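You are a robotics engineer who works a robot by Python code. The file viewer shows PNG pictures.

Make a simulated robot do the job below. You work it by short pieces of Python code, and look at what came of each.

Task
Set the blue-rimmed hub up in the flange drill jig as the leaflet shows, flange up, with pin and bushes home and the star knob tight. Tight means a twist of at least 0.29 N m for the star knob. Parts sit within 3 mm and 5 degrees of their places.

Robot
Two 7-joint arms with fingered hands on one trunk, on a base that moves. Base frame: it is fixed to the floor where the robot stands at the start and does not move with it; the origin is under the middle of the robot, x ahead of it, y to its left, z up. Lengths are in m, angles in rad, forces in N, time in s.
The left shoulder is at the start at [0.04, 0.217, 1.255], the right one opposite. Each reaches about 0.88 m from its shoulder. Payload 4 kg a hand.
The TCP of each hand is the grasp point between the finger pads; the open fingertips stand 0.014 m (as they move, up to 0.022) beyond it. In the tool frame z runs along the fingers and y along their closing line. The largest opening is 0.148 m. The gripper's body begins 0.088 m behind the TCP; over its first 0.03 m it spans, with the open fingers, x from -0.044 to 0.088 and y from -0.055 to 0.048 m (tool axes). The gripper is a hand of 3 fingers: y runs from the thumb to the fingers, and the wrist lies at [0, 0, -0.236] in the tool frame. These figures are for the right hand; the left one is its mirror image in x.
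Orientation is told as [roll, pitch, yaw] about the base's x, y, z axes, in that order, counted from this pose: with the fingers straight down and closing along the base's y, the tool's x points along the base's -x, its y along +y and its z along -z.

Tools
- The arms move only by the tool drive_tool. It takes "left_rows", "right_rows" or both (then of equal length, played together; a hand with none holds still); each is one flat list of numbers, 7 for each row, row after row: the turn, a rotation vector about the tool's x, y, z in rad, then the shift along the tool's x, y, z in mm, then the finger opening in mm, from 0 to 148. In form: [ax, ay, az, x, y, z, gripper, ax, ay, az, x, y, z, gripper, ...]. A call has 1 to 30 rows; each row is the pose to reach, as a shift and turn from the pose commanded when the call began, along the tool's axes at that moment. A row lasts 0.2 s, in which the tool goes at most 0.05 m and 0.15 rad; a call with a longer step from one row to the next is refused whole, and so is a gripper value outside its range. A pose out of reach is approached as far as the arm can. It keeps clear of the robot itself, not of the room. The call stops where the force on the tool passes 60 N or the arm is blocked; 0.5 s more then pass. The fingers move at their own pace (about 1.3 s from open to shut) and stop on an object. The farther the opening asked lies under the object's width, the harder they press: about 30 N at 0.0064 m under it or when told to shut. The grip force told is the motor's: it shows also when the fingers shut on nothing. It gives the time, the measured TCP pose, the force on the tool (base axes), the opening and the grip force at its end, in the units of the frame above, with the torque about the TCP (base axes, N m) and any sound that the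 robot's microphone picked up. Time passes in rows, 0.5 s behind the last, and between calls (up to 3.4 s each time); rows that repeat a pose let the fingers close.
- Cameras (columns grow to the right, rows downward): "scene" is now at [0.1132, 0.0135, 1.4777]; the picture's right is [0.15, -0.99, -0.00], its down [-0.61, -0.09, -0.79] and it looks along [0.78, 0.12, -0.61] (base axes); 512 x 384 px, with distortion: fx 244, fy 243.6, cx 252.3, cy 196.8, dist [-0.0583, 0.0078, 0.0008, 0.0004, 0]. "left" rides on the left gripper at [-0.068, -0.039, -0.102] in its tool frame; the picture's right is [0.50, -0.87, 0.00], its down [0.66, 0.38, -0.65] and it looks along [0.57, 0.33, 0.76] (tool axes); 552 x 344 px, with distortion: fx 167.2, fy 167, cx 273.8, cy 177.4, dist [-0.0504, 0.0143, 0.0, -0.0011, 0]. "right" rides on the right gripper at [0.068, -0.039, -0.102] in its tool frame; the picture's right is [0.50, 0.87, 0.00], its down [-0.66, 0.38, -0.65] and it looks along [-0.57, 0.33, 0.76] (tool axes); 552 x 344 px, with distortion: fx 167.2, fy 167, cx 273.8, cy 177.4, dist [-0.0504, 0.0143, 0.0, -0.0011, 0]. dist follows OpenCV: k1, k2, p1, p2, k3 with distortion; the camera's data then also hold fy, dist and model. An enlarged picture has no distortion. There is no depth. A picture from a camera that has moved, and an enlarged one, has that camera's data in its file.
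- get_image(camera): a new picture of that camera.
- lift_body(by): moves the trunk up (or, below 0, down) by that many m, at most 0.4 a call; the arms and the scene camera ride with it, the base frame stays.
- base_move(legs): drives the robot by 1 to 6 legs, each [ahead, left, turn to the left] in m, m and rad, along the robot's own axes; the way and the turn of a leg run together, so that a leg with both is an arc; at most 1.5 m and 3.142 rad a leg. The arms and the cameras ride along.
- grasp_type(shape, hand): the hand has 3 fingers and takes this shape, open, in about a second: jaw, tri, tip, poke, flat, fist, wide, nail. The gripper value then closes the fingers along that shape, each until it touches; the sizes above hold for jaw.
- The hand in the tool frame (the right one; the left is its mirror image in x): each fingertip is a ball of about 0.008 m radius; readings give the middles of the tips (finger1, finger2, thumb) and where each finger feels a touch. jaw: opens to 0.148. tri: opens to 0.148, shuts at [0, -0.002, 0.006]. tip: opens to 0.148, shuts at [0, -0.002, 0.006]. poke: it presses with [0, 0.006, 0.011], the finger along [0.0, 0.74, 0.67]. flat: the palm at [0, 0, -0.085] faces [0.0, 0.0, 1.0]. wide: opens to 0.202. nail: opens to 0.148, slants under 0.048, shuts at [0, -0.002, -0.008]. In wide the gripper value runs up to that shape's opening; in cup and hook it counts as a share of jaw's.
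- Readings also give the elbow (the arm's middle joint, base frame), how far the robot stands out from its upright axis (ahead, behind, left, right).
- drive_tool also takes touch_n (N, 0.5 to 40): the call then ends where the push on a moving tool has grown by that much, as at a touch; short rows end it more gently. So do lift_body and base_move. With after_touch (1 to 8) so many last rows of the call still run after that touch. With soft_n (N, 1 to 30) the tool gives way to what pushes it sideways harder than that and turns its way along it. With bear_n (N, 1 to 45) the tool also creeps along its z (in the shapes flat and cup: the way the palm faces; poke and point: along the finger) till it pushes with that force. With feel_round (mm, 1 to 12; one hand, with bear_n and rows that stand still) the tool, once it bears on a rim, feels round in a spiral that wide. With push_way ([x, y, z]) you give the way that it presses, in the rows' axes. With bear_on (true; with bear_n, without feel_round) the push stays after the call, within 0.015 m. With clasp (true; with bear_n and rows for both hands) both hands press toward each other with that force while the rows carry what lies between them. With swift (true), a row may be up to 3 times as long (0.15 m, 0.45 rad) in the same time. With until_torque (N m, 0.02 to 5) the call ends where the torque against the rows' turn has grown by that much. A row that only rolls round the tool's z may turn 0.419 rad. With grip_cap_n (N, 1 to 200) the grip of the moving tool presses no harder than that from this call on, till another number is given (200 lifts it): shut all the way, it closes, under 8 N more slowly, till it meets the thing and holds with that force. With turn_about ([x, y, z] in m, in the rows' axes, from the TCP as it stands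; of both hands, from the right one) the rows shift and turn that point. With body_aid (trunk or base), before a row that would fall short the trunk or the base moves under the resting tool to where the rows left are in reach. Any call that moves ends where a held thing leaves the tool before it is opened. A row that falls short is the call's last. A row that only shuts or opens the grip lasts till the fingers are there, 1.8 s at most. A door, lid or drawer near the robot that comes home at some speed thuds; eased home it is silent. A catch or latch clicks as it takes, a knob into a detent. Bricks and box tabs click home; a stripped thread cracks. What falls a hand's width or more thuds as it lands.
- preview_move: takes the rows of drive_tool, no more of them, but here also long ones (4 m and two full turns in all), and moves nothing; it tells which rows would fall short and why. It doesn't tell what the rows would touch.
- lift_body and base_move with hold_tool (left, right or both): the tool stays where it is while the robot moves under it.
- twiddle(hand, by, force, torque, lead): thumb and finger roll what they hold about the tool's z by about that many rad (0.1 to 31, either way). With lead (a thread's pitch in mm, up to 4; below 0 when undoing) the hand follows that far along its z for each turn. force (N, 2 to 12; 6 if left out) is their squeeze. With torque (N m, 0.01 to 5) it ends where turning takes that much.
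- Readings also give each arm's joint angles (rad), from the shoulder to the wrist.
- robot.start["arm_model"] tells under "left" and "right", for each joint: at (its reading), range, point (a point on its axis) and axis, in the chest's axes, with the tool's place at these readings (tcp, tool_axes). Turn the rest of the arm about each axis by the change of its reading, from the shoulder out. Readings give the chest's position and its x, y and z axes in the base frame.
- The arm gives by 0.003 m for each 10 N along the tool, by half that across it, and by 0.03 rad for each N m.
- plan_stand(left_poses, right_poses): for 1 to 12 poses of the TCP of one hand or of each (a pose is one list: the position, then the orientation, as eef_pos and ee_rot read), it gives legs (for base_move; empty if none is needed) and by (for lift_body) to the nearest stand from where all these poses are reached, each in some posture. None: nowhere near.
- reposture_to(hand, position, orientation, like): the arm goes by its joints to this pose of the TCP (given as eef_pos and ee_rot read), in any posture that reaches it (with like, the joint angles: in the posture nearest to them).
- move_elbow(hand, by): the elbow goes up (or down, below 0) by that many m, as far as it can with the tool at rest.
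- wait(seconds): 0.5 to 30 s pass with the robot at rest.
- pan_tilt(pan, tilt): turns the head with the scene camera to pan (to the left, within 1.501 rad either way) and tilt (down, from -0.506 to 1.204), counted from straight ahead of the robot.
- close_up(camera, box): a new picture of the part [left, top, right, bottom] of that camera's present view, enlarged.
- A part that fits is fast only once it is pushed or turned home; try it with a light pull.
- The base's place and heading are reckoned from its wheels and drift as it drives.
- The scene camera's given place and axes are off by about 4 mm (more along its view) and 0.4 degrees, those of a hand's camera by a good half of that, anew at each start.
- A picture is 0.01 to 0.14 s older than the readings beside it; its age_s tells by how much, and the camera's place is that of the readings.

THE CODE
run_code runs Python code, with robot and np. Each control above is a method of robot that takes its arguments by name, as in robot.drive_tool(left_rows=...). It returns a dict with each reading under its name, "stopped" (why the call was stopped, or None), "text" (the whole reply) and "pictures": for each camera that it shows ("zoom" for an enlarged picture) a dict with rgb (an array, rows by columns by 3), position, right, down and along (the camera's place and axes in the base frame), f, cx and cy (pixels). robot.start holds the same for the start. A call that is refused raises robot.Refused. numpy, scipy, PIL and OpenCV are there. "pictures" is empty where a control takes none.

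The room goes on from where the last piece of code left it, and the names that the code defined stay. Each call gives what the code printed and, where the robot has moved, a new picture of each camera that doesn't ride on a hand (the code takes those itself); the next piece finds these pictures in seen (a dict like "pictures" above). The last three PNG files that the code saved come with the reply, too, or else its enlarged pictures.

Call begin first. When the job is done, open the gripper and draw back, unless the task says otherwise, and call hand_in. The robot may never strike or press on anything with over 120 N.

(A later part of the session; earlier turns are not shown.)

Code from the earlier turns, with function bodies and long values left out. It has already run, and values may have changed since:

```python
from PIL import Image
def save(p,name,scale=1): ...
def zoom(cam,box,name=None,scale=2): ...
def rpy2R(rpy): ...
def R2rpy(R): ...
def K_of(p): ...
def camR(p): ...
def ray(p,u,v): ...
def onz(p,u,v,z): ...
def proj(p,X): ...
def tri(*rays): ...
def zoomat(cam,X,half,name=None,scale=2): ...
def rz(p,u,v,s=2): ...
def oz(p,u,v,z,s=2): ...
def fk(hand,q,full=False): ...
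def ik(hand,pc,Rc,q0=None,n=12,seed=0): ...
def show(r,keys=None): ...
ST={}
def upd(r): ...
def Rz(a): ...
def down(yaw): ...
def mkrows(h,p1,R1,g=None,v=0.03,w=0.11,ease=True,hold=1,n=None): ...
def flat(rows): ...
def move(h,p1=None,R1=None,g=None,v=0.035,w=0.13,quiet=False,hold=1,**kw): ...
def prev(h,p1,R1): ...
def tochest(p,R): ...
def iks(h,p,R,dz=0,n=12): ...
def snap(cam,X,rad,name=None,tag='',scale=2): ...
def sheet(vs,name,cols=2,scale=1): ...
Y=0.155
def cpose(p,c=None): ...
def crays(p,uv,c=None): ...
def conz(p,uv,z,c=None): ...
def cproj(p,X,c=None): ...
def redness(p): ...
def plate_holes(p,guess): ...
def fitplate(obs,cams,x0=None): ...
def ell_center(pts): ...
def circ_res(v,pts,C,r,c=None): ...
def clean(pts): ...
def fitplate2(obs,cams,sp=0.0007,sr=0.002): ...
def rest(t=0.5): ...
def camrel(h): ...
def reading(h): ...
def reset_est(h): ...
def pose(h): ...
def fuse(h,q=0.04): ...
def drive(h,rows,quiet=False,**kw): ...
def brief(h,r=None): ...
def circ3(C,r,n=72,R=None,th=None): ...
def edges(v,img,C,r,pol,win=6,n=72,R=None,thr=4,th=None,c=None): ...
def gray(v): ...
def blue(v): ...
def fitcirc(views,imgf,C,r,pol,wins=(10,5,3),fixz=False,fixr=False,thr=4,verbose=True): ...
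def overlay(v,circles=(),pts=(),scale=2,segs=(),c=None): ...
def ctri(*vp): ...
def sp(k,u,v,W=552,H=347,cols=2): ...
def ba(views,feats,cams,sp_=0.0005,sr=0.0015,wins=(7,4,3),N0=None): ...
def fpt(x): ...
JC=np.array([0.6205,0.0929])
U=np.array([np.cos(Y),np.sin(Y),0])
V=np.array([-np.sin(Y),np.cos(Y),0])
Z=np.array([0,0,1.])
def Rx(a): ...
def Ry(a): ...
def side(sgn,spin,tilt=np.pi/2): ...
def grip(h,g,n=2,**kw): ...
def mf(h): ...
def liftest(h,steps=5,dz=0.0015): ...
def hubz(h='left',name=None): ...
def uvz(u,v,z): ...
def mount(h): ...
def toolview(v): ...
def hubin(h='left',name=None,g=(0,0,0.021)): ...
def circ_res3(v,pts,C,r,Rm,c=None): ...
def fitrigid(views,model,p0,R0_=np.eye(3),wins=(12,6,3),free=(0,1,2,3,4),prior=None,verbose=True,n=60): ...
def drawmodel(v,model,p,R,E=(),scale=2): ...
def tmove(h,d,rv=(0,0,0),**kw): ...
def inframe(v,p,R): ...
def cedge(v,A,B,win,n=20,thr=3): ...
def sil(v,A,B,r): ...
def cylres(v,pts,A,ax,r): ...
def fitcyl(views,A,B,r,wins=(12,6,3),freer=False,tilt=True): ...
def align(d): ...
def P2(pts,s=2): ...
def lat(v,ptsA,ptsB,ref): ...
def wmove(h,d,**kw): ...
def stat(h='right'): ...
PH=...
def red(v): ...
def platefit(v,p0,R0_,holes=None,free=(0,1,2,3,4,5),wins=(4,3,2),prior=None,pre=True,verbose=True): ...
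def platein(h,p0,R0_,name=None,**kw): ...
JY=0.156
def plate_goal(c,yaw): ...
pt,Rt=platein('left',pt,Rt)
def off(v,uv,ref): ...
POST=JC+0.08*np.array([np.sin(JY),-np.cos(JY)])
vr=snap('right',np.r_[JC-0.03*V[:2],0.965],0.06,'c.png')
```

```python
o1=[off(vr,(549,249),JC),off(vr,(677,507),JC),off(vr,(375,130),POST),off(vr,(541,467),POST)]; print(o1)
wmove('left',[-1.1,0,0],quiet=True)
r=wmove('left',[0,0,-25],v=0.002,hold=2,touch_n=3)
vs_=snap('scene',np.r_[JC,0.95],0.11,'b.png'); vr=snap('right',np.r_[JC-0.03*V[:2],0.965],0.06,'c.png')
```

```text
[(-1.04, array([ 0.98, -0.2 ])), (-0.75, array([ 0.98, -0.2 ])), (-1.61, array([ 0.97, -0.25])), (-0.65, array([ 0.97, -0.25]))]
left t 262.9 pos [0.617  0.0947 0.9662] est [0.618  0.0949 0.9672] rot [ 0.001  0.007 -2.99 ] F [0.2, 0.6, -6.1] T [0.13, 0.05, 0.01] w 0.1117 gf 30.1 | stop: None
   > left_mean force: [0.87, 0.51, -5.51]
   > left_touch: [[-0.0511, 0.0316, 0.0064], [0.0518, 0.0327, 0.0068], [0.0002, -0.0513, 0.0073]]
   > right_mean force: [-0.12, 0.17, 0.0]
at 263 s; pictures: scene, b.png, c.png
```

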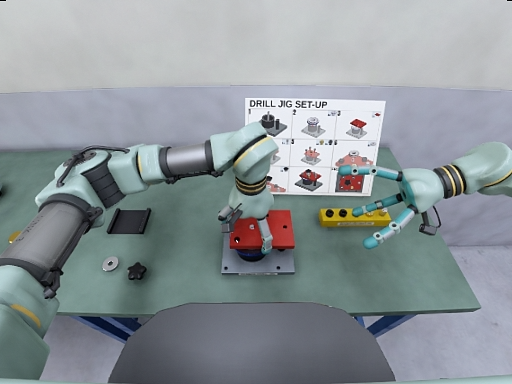

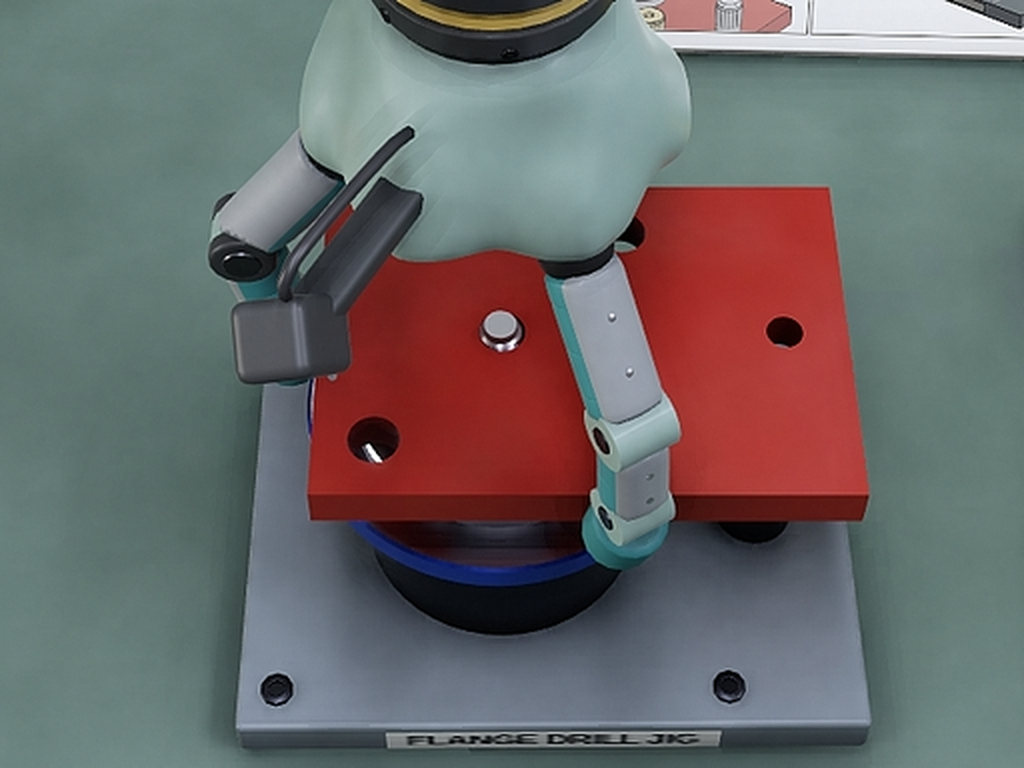

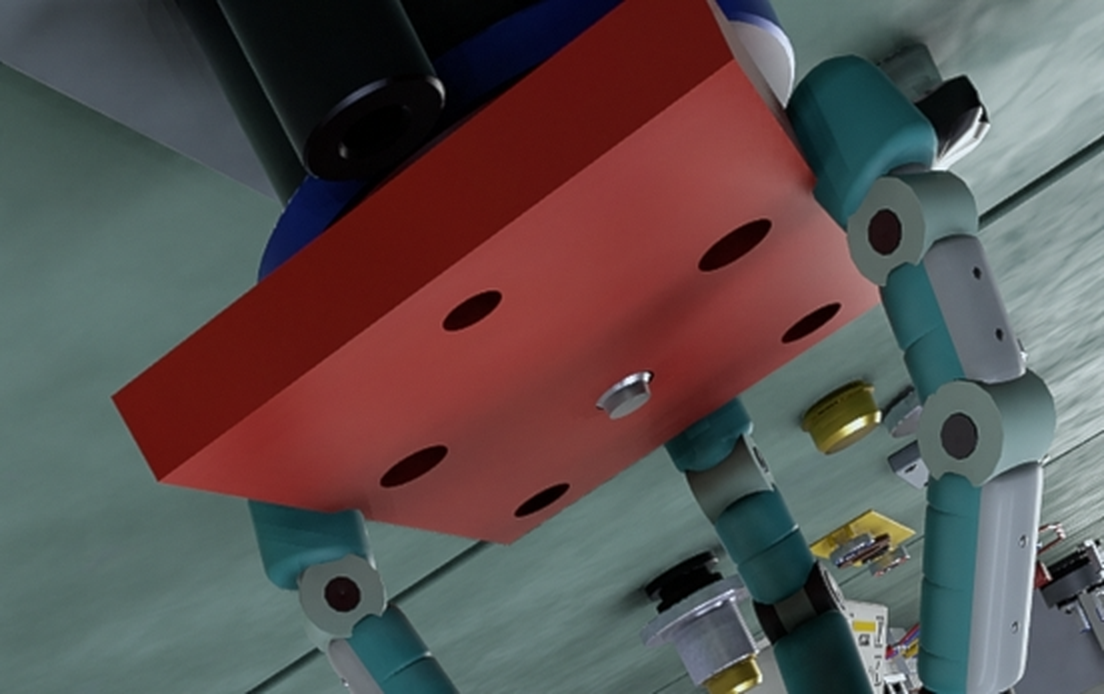

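```python
o1=[off(vr,(629,403),JC),off(vr,(375,130),POST),off(vr,(472,310),POST)]; print(o1)
dy=(o1[2][0]-o1[1][0])/80.0; print('yaw err',dy)
p,R=pose('left'); c=p+R@pt
move('left',c+Rz(-dy)@(p-c),Rz(-dy)@R,quiet=True)
r=wmove('left',[0,0,-22],v=0.002,hold=2,touch_n=6)
vs_=snap('scene',np.r_[JC,0.95],0.11,'b.png'); vr=snap('right',np.r_[JC-0.03*V[:2],0.955],0.06,'c.png')
```

```text
[(-1.38, array([ 0.98, -0.19])), (-1.52, array([ 0.97, -0.25])), (-2.15, array([ 0.97, -0.25]))]
yaw err -0.007874999999999998
left t 266.9 pos [0.6183 0.0959 0.9542] est [0.6183 0.0959 0.9542] rot [ 0.001  0.    -2.98 ] F [0.5, 1.2, -3.4] T [0.07, 0.02, 0.02] w 0.1118 gf 30.0 | stop: stopped in row 12 (left hand): the force on the tool changed by as much as was asked; the commanded pose now lies on the row's line, as far along as the tool got
   > left_touch: [[-0.0509, 0.0314, 0.0067], [0.0532, 0.0334, 0.0072], [-0.0007, -0.0508, 0.007]]
   > stopped in row 12 (left hand): the force on the tool changed by as much as was asked; the commanded pose now lies on the row's line, as far along as the tool got
at 267 s; pictures: scene, b.png, c.png
```

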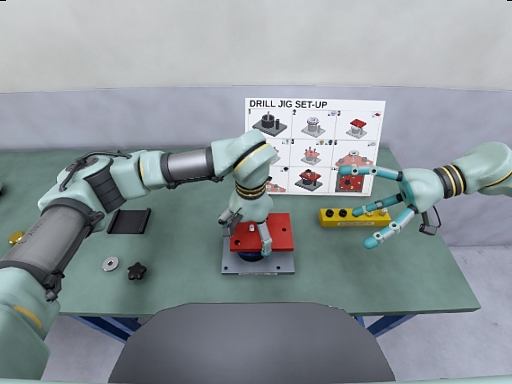

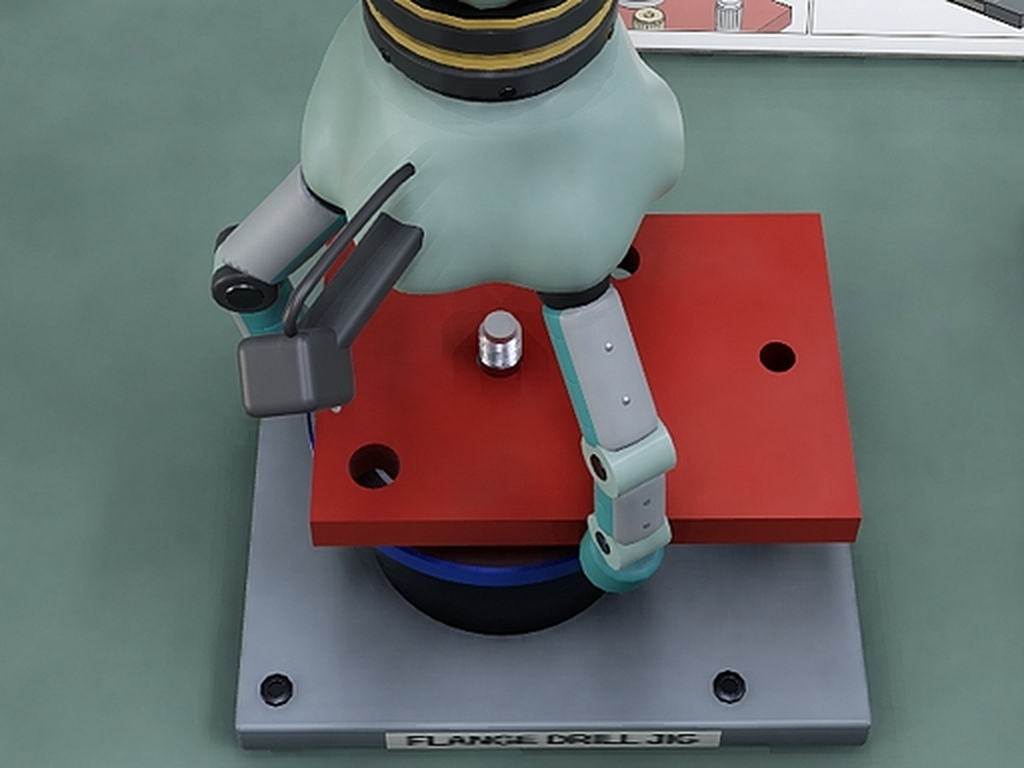

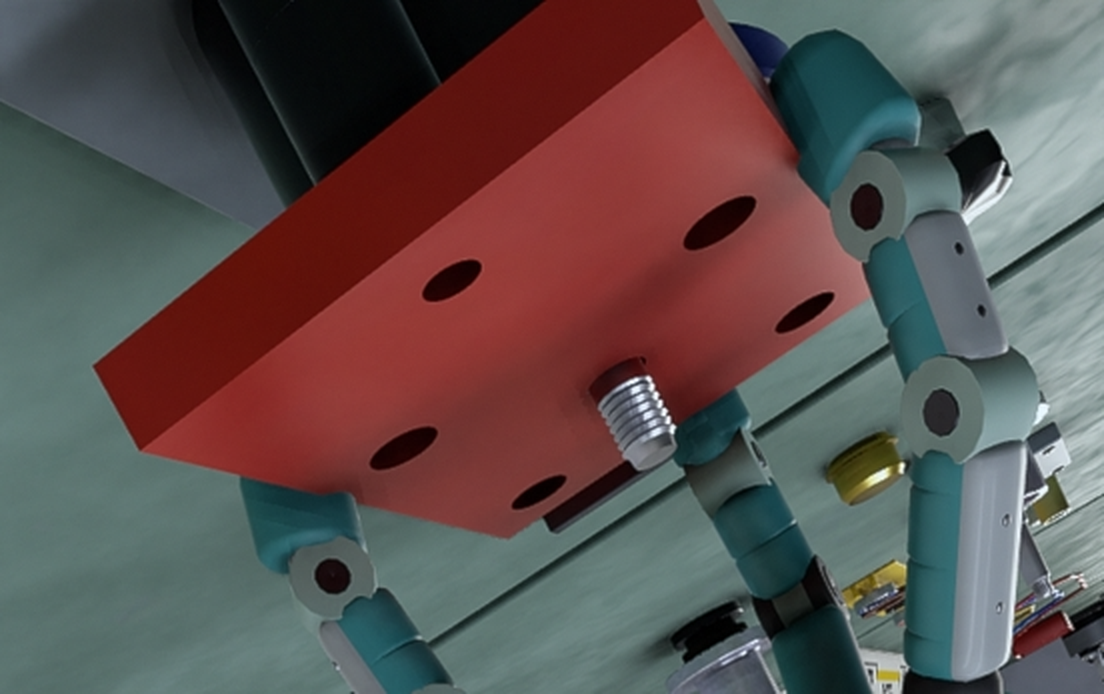

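```python
print(lat(vr,P2([(228,18),(305,168)]),P2([(403,10),(436,72)]),POST),off(vr,(452,280),POST))
wmove('left',[0,0,-1],quiet=True,hold=3); print(mf('left'))
grip('left',0,4,grip_cap_n=10,quiet=True); grip('left',0,3,grip_cap_n=4,quiet=True); print(mf('left'))
grip('left',148,3,grip_cap_n=200)
wmove('left',[0,0,60],v=0.015,hold=2)
vl=snap('left',np.r_[JC-0.02*V[:2],0.955],0.1)
pp,Rp,E,model=platefit(vl,np.r_[JC,0.955],Rz(JY),holes=['pinh','BR','BL','FR','FL'])
Image.fromarray(drawmodel(vl,model,pp,Rp,E)).save('a.png')
vs_=snap('scene',np.r_[JC,0.95],0.11,'b.png'); vr=snap('right',np.r_[JC-0.03*V[:2],0.945],0.06,'c.png')
```

```text
(array([-0.9951,  0.0987]), np.float64(1.4992707642357472), np.float64(11.888194896947756)) (-1.49, array([ 0.97, -0.25]))
[ 2.31  0.94 -2.76]
   tips [[-0.0557, 0.0295, 0.0061], [0.0592, 0.0307, 0.0068], [-0.0006, -0.0589, 0.0079]]
left t 270.8 pos [0.6184 0.0951 0.9527] est [0.6184 0.0951 0.9527] rot [ 0.004  0.001 -2.981] F [-0.3, -0.8, 0.1] T [0.01, 0.07, -0.01] w 0.118 gf 5.1 | stop: stopped in row 3 (left hand): the held thing left the tool; the commanded pose is now the measured one
   > left_mean force: [0.52, -2.16, -1.89]
   > left_touch: [[-0.0508, 0.0308, 0.0061], [0.0533, 0.0323, 0.0071], -]
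   > right_mean force: [0.07, 0.18, -0.39]
   > stopped in row 3 (left hand): the held thing left the tool; the commanded pose is now the measured one
   tips [[-0.057, 0.0301, 0.0074], [0.0589, 0.0319, 0.0071], [-0.0002, -0.0652, 0.0082]]
[ 0.52 -2.16 -1.89]
left t 272.3 pos [0.6183 0.0952 0.9527] est [0.6183 0.0952 0.9527] rot [ 0.004  0.003 -2.981] F [-0.4, 0.4, 0.4] T [0.0, 0.01, 0.0] w 0.1477 gf 0.0 | stop: None
   > left_mean force: [0.03, -0.47, 0.03]
   > right_mean force: [0.2, -0.1, -0.02]
   tips [[-0.0713, 0.041, 0.0061], [0.071, 0.0411, 0.0055], [0.0002, -0.0816, 0.0059]]
left t 274.0 pos [0.6174 0.0957 1.0133] est [0.618  0.0953 1.0129] rot [ 0.004  0.005 -2.981] F [0.0, 0.3, 0.0] T [0.0, 0.01, 0.02] w 0.1477 gf 0.2 | stop: None
   > left_mean force: [0.32, 0.21, 0.47]
   > right_mean force: [0.35, 0.17, -0.04]
plate ['pinh', 'BR', 'BL', 'FR', 'FL'] [619.7449  94.7118 954.2977] rpy [0.0007 0.0014 0.1496]
at 274 s; pictures: scene, a.png, b.png, c.png
```

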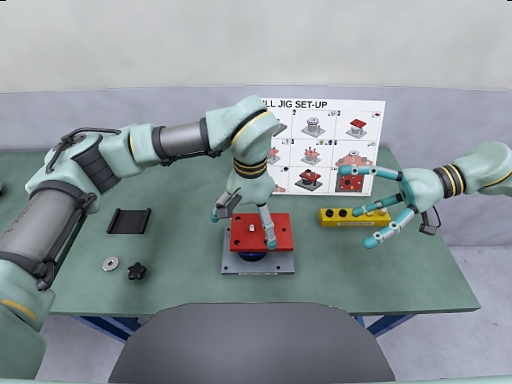

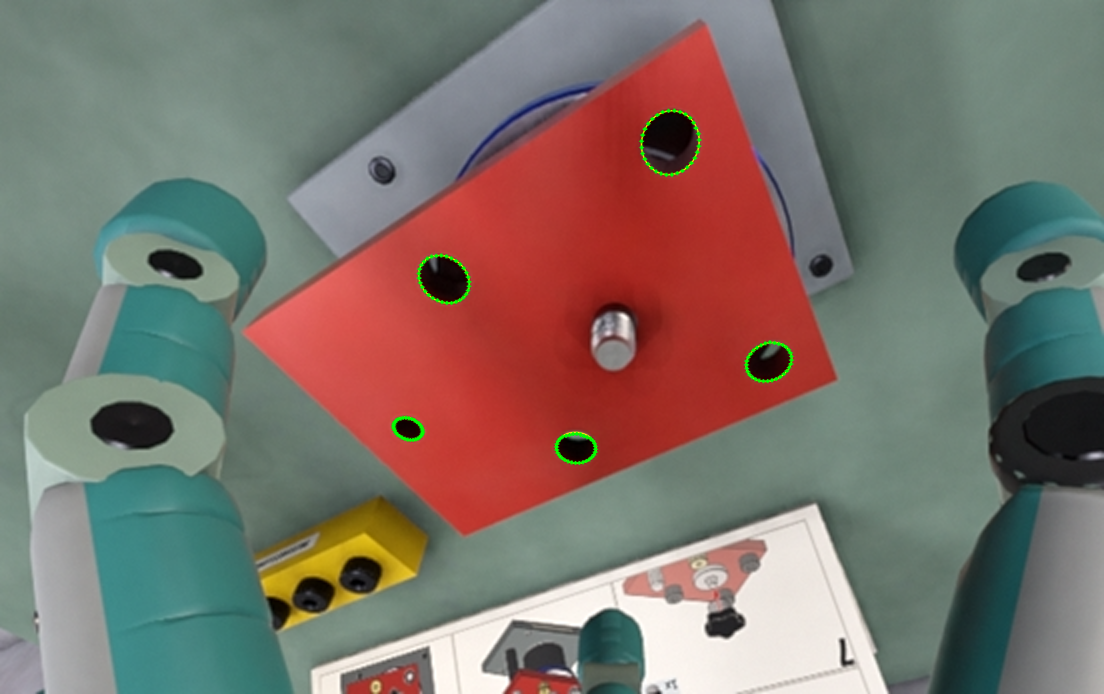

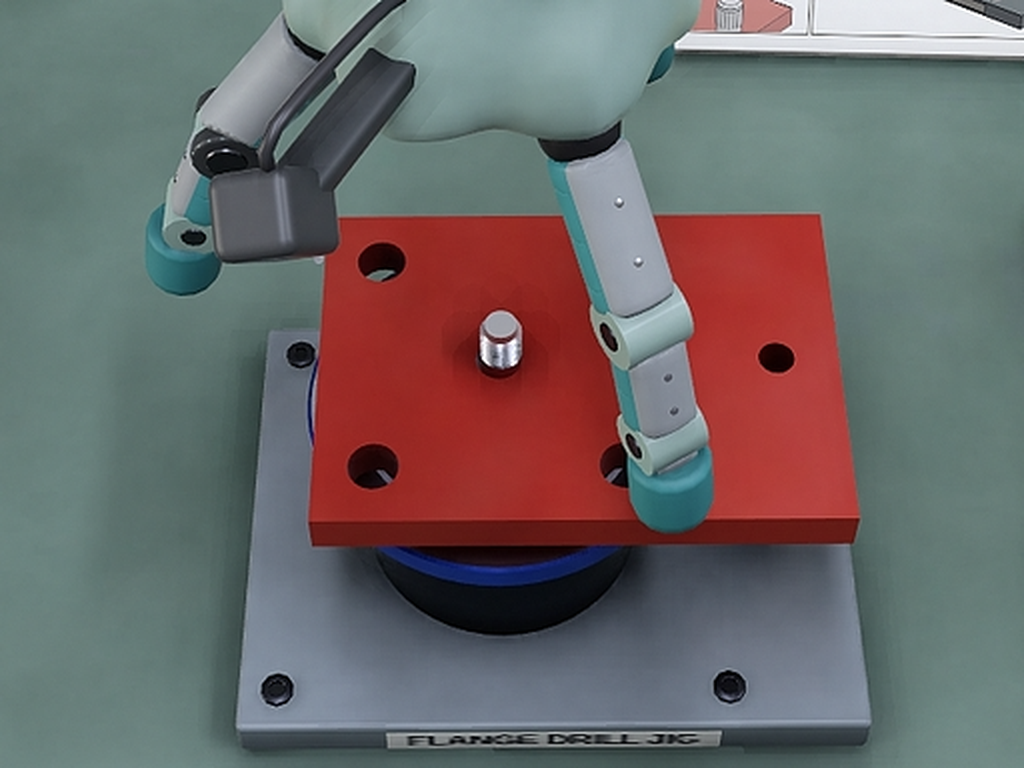

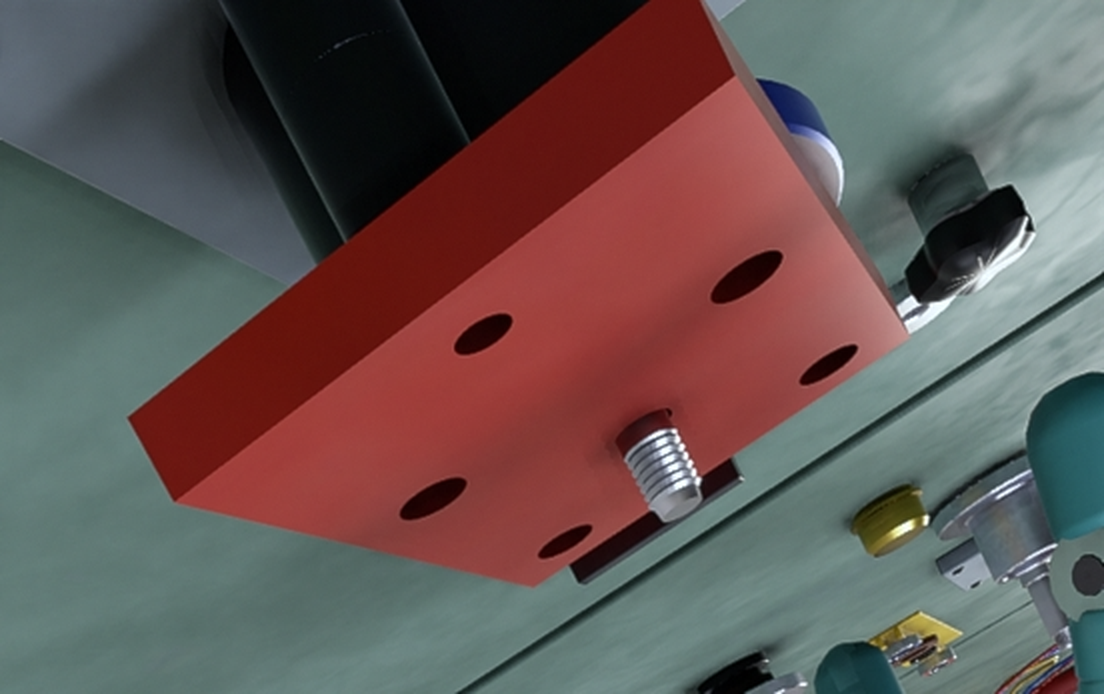

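```python
PLT=(pp.copy(),Rp.copy())
move('left',uvz(0.60,0.24,1.08),down(Y+1.0),quiet=True)
HC=np.array([0.768,-0.2,0.89])
vb=[]
for d,yaw in [((0,0.0,0.97),0.0),((0,-0.06,0.96),0.5),((0,0.05,0.96),-0.4),((-0.02,-0.03,0.97),1.5)]:
    r=move('right',np.r_[HC[:2],0]+uvz(*d),down(Y+yaw),hold=2,quiet=True)
    if r['stopped']: break
    vb.append(snap('right',HC,0.075))
print(ST['right_joint angles'])
sheet(vb,'a.png')
```

```text
[1.834, 0.871, -2.173, 1.611, -1.798, 1.382, 0.332]
at 292 s; pictures: scene, a.png
```

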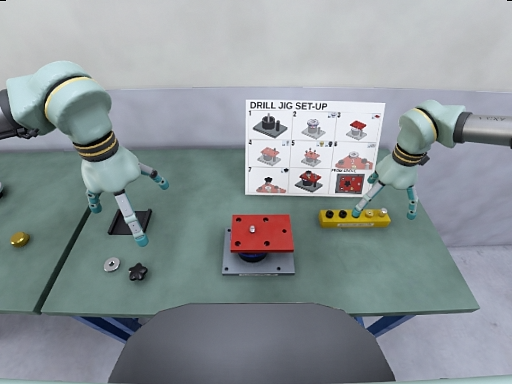

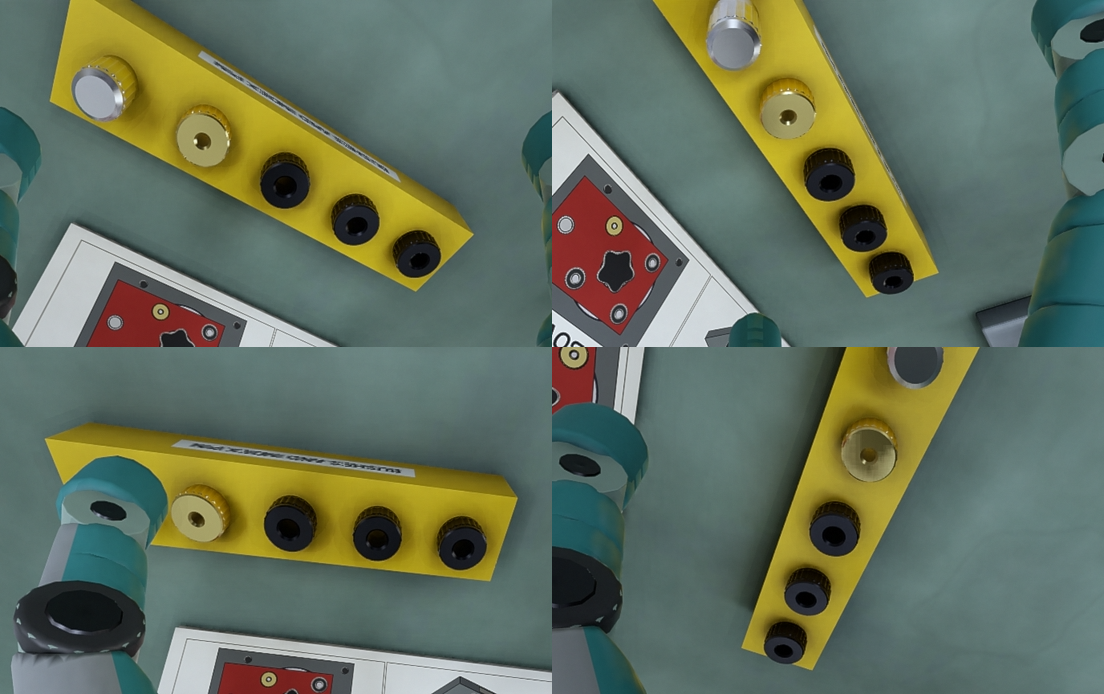

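```python
manb={'pin':{0:(97,96),1:(733,45),3:(916,365)},'brass':{0:(203,141),1:(788,117),2:(196,519),3:(869,456)},
'b3':{0:(284,186),1:(830,181),2:(289,529),3:(835,535)},'b2':{0:(355,225),1:(864,235),2:(376,538),3:(808,597)},'b1':{0:(417,259),1:(892,278),2:(462,548),3:(786,648)},
'cLF':{0:(474,235),1:(938,273),2:(517,496),3:(742,646)},'cLB':{0:(416,291),1:(866,297),2:(491,581),3:(811,670)}}
BP={}
for k,d in manb.items():
    X,e=ctri(*[(vb[i],sp(i,*uv)) for i,uv in d.items()]); BP[k]=X; print(k,X,X@np.c_[U,V,Z],np.round(np.array(e)*1000,1))
print('brass r',np.linalg.norm(conz(vb[0],[(177,139)],BP['brass'][2])-conz(vb[0],[(230,143)],BP['brass'][2]))/2)
print('pin r',np.linalg.norm(conz(vb[0],[(71,94)],BP['pin'][2]-0.002)-conz(vb[0],[(124,98)],BP['pin'][2]-0.002))/2)
snap('scene',BP['brass'],0.06,'a.png'); snap('right',BP['brass'],0.04,'b.png');
```

```text
pin [ 0.7782 -0.2755  0.9078] [ 0.7264 -0.3923  0.9078] [1.2 1.9 1.7]
brass [ 0.7728 -0.2361  0.8946] [ 0.7271 -0.3526  0.8946] [1.  0.8 0.5 1.5]
b3 [ 0.7667 -0.197   0.8936] [ 0.7271 -0.313   0.8936] [1.2 1.1 0.9 1.8]
b2 [ 0.7604 -0.1584  0.8938] [ 0.7269 -0.2739  0.8938] [1.4 1.  0.6 1.8]
b1 [ 0.7543 -0.1191  0.8932] [ 0.7269 -0.2342  0.8932] [1.4 1.4 1.  2.1]
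cLF [ 0.7413 -0.0836  0.8636] [ 0.7195 -0.1971  0.8636] [ 9.  13.2 10.8 28.3]
cLB [ 0.7565 -0.1209  0.9116] [ 0.7288 -0.2363  0.9116] [ 6.1 16.  13.7 19.5]
brass r 0.010946233380632027
pin r 0.009468937168213936
at 292 s; pictures: a.png, b.png
```

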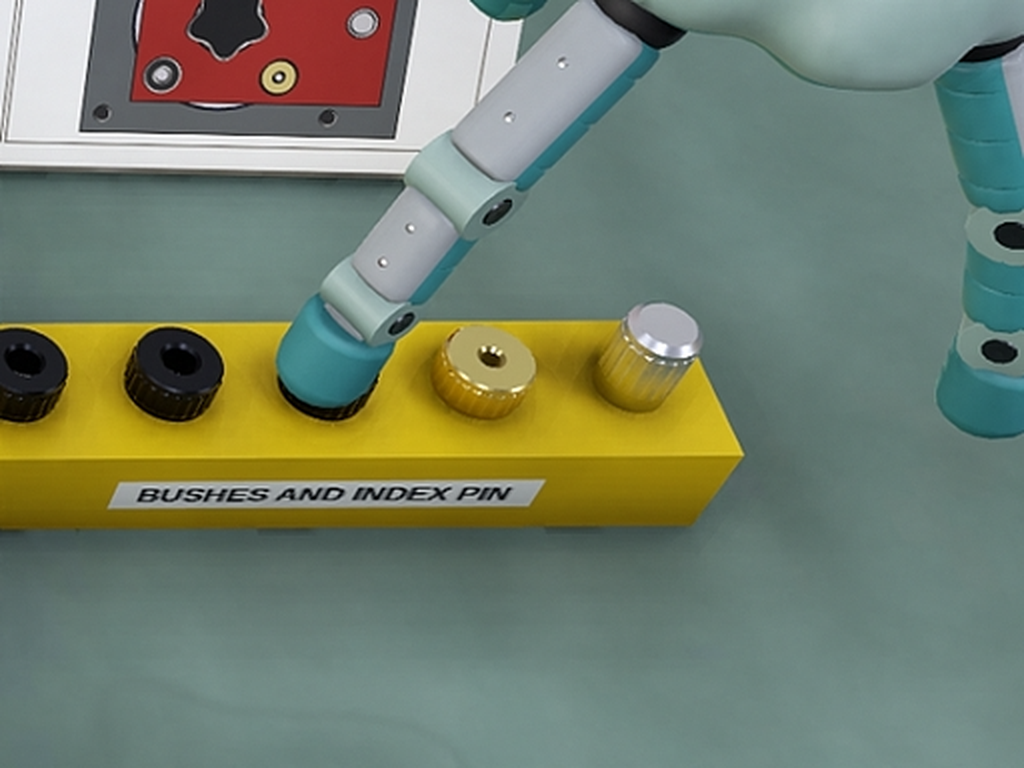

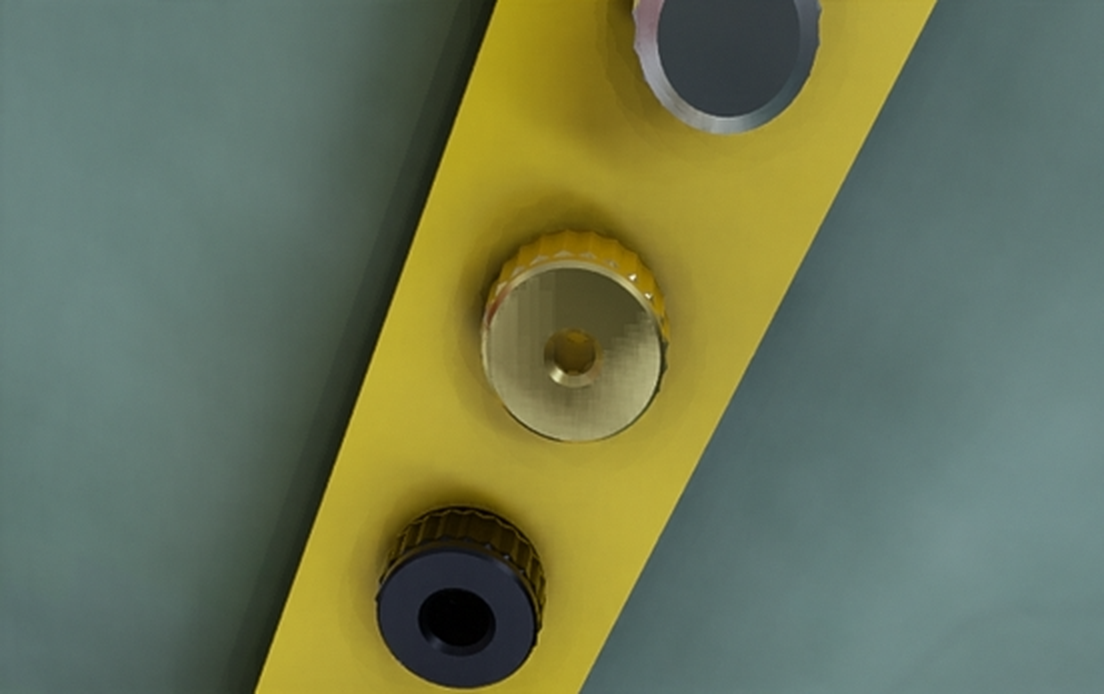

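```python
manb['cLF'][3],manb['cLB'][3]=manb['cLB'][3],manb['cLF'][3]
for k in('cLF','cLB'):
    X,e=ctri(*[(vb[i],sp(i,*uv)) for i,uv in manb[k].items()]); BP[k]=X; print(k,X,X@np.c_[U,V,Z],np.round(np.array(e)*1000,1))
move('right',BP['pin']+[0,0,0.05],down(Y),g=40,quiet=True)
move('right',BP['pin']+[0,0,0.022],down(Y),v=0.015,hold=3)
v=snap('right',BP['pin'],0.03); tv=toolview(v)
x,E=fitcirc([tv],gray,np.array([0,0,0.022]),0.0078,0,wins=(15,8,4),fixz=True)
Image.fromarray(overlay(tv,[x,[0,0,0.022,0.0095]],E)).save('a.png')
snap('scene',BP['pin'],0.06,'b.png'); print(ST['right_fingertips'])
```

```text
cLF [ 0.7296 -0.1003  0.8822] [ 0.7054 -0.2117  0.8822] [1.5 1.  0.4 0.9]
cLB [ 0.7726 -0.093   0.881 ] [ 0.749  -0.2111  0.881 ] [1.3 1.  0.9 2. ]
right t 297.0 pos [ 0.7789 -0.2747  0.9302] est [ 0.7784 -0.2753  0.9299] rot [-0.002 -0.001  0.155] F [-0.3, -0.2, 0.3] T [-0.02, 0.03, 0.03] w 0.0396 gf 0.1 | stop: None
   > left_mean force: [0.12, 0.08, 0.01]
   > right_mean force: [-0.08, 0.11, -0.03]
circle [ 0.0007 -0.0007  0.022   0.0088] n [64] med 0.14
[[0.0233, 0.014, 0.0063], [-0.0239, 0.013, 0.0061], [-0.0005, -0.0275, 0.0062]]
at 297 s; pictures: scene, a.png, b.png
```

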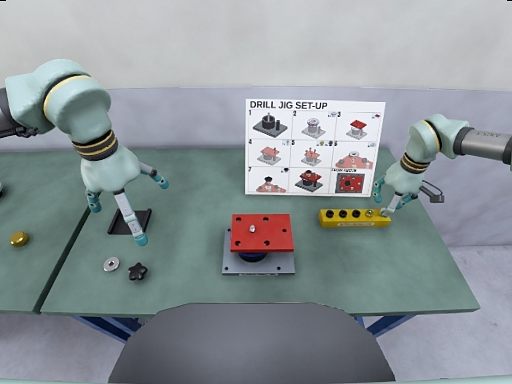

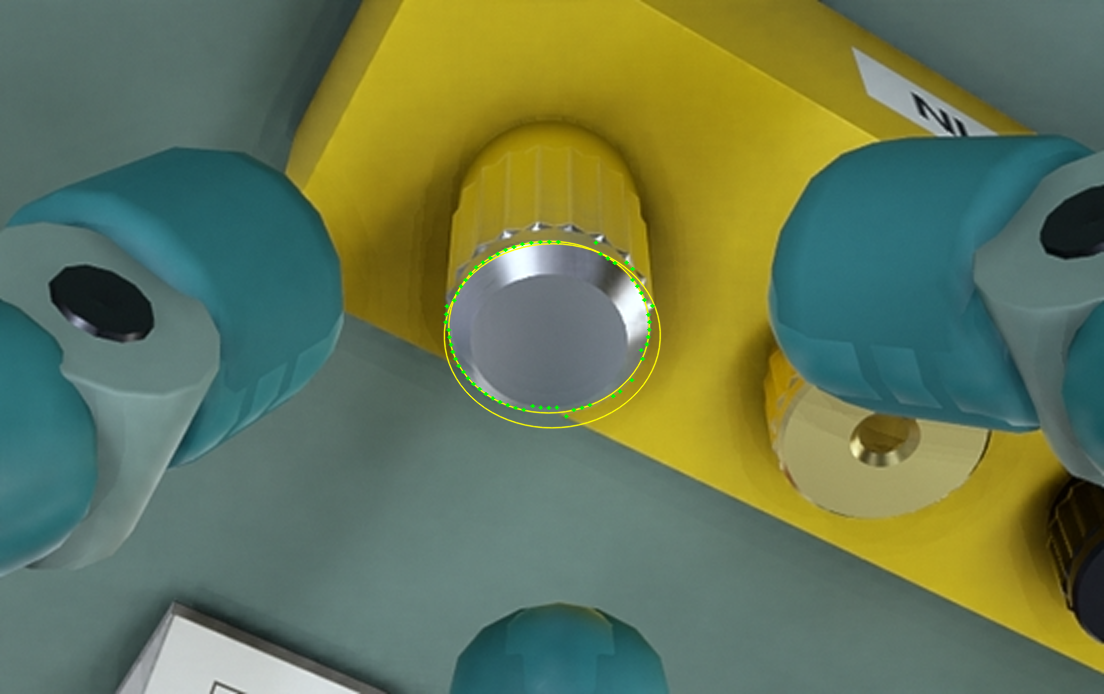

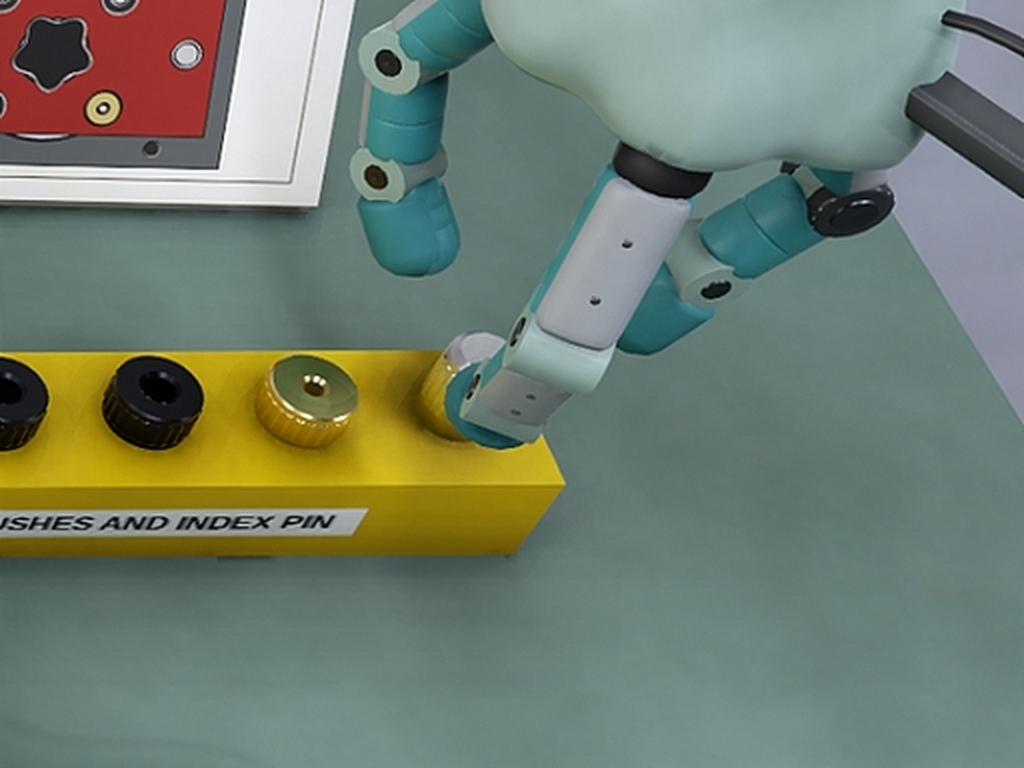

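```python
tmove('right',[-0.2,-0.3,28],v=0.008,touch_n=3,quiet=True)
grip('right',26,quiet=True)
grip('right',0,5,grip_cap_n=15)
r=wmove('right',[0,0,15],v=0.003,touch_n=10,hold=2)
if not r['stopped']: r=wmove('right',[0,0,35],v=0.006,touch_n=10,hold=2)
p,R=pose('right')
v=snap('right',p+R@[0,0,0.015],0.035,'a.png'); snap('scene',p-[0,0,0.02],0.06,'b.png');
```

```text
tips [[0.0188, 0.0113, 0.0057], [-0.0192, 0.0112, 0.0066], [0.0005, -0.022, 0.0073]]
right t 302.0 pos [ 0.7792 -0.2769  0.902 ] est [ 0.7789 -0.2762  0.902 ] rot [-0.002 -0.001  0.155] F [0.0, 0.4, 0.0] T [0.02, -0.01, 0.0] w 0.0138 gf 15.2 | stop: None
   > left_mean force: [-0.02, 0.01, -0.13]
   > right_mean force: [-0.03, 0.25, 0.21]
   > right_touch: [[0.0093, 0.0045, 0.0052], [-0.008, 0.0041, 0.0058], [0.0017, -0.008, 0.0053]]
   tips [[0.0134, 0.0084, 0.0047], [-0.0127, 0.007, 0.006], [0.0002, -0.013, 0.005]]
right t 304.0 pos [ 0.7787 -0.2768  0.9168] est [ 0.7789 -0.2763  0.9169] rot [-0.002 -0.001  0.155] F [-0.3, 0.9, -1.4] T [0.01, -0.04, 0.01] w 0.0138 gf 14.3 | stop: None
   > left_mean force: [0.28, 0.66, -0.14]
   > right_mean force: [0.69, 0.17, -0.74]
   > right_touch: [[0.0087, 0.0049, 0.0054], [-0.0078, 0.0045, 0.0062], [0.0015, -0.0086, 0.004]]
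right t 306.2 pos [ 0.7786 -0.2761  0.9514] est [ 0.7788 -0.2763  0.9518] rot [-0.001 -0.001  0.155] F [-0.3, 0.3, -0.7] T [0.04, 0.03, -0.01] w 0.014 gf 14.8 | stop: None
   > left_mean force: [-0.06, -0.04, -0.24]
   > right_mean force: [-0.24, 0.21, -0.72]
   > right_touch: [[0.0092, 0.0052, 0.0044], [-0.0076, 0.0038, 0.0058], [0.0012, -0.0076, 0.005]]
at 306 s; pictures: scene, a.png, b.png
```

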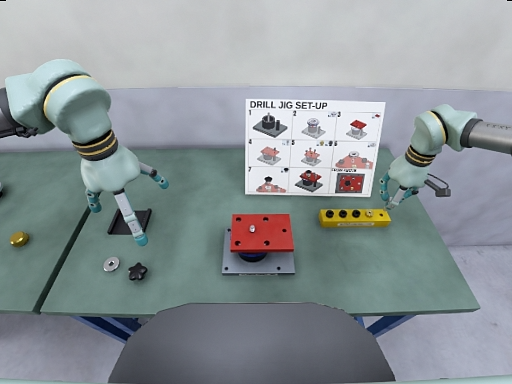

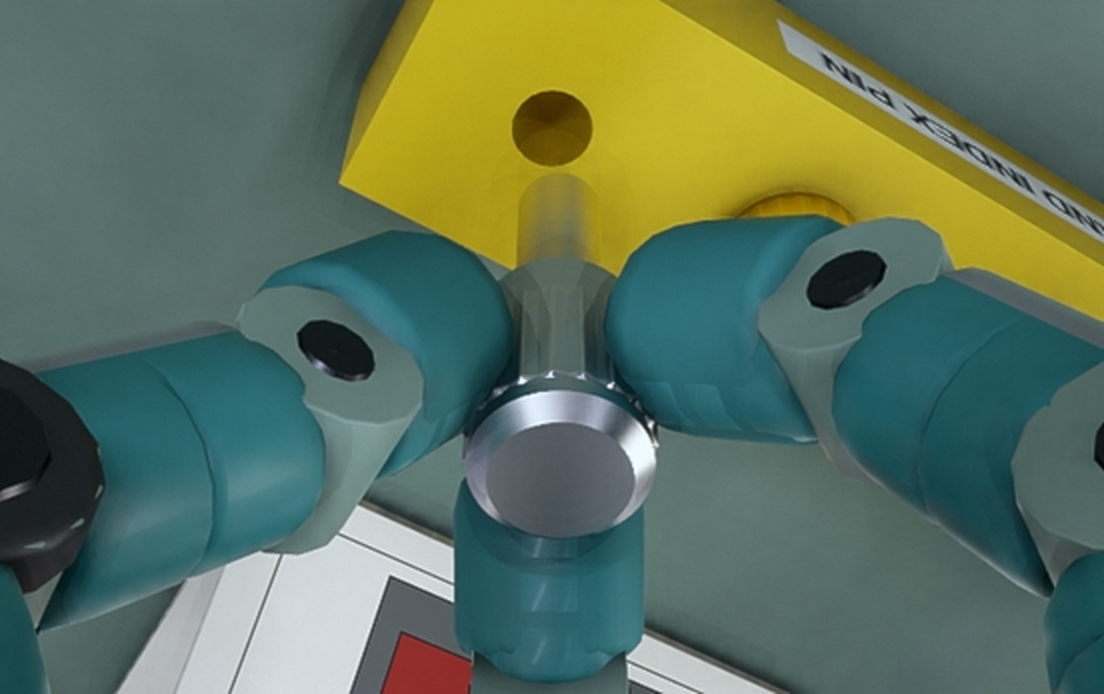

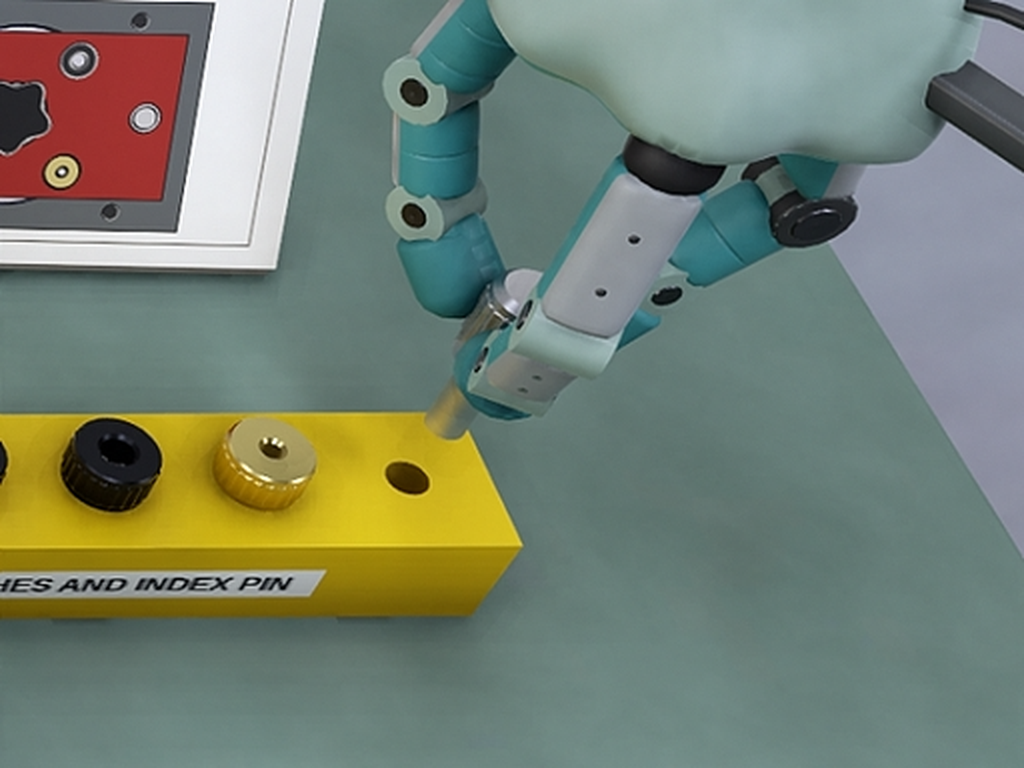

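```python
def hole(k): return PLT[0]+PLT[1]@np.array([PH[k][0],PH[k][1],0])
print(hole('pinh'))
wmove('right',[0,0,90],v=0.025,quiet=True)
move('left',uvz(0.60,0.12,1.03),side(-1,0,1.3),g=148,quiet=True); print(ST['left_elbow'],ST['left_joint angles'])
move('right',hole('pinh')+[0,0,0.085],down(Y),v=0.025,quiet=True)
move('right',hole('pinh')+[0,0,0.058],down(Y),v=0.01,hold=3,touch_n=3)
H=hole('pinh')
vl=snap('left',H+[0,0,0.02],0.03,'a.png'); vs_=snap('scene',H+[0,0,0.02],0.04,'b.png'); vr=snap('right',H+[0,0,0.02],0.05,'c.png')
```

```text
[0.6317 0.0156 0.9542]
[0.298, 0.5795, 1.1429] [0.845, 1.077, -1.171, 1.925, -0.894, 0.894, -1.707]
right t 318.9 pos [0.6305 0.0151 1.011 ] est [0.6315 0.0155 1.012 ] rot [-0.002 -0.001  0.155] F [0.7, 0.2, 0.0] T [-0.01, -0.01, 0.02] w 0.0146 gf 15.3 | stop: None
   > left_mean force: [0.11, 0.22, -0.38]
   > right_mean force: [-0.01, 0.01, -0.6]
   > right_touch: [[0.0091, 0.0047, 0.0046], [-0.0088, 0.0034, 0.0055], [0.0005, -0.0078, 0.0052]]
at 319 s; pictures: scene, a.png, b.png, c.png
```

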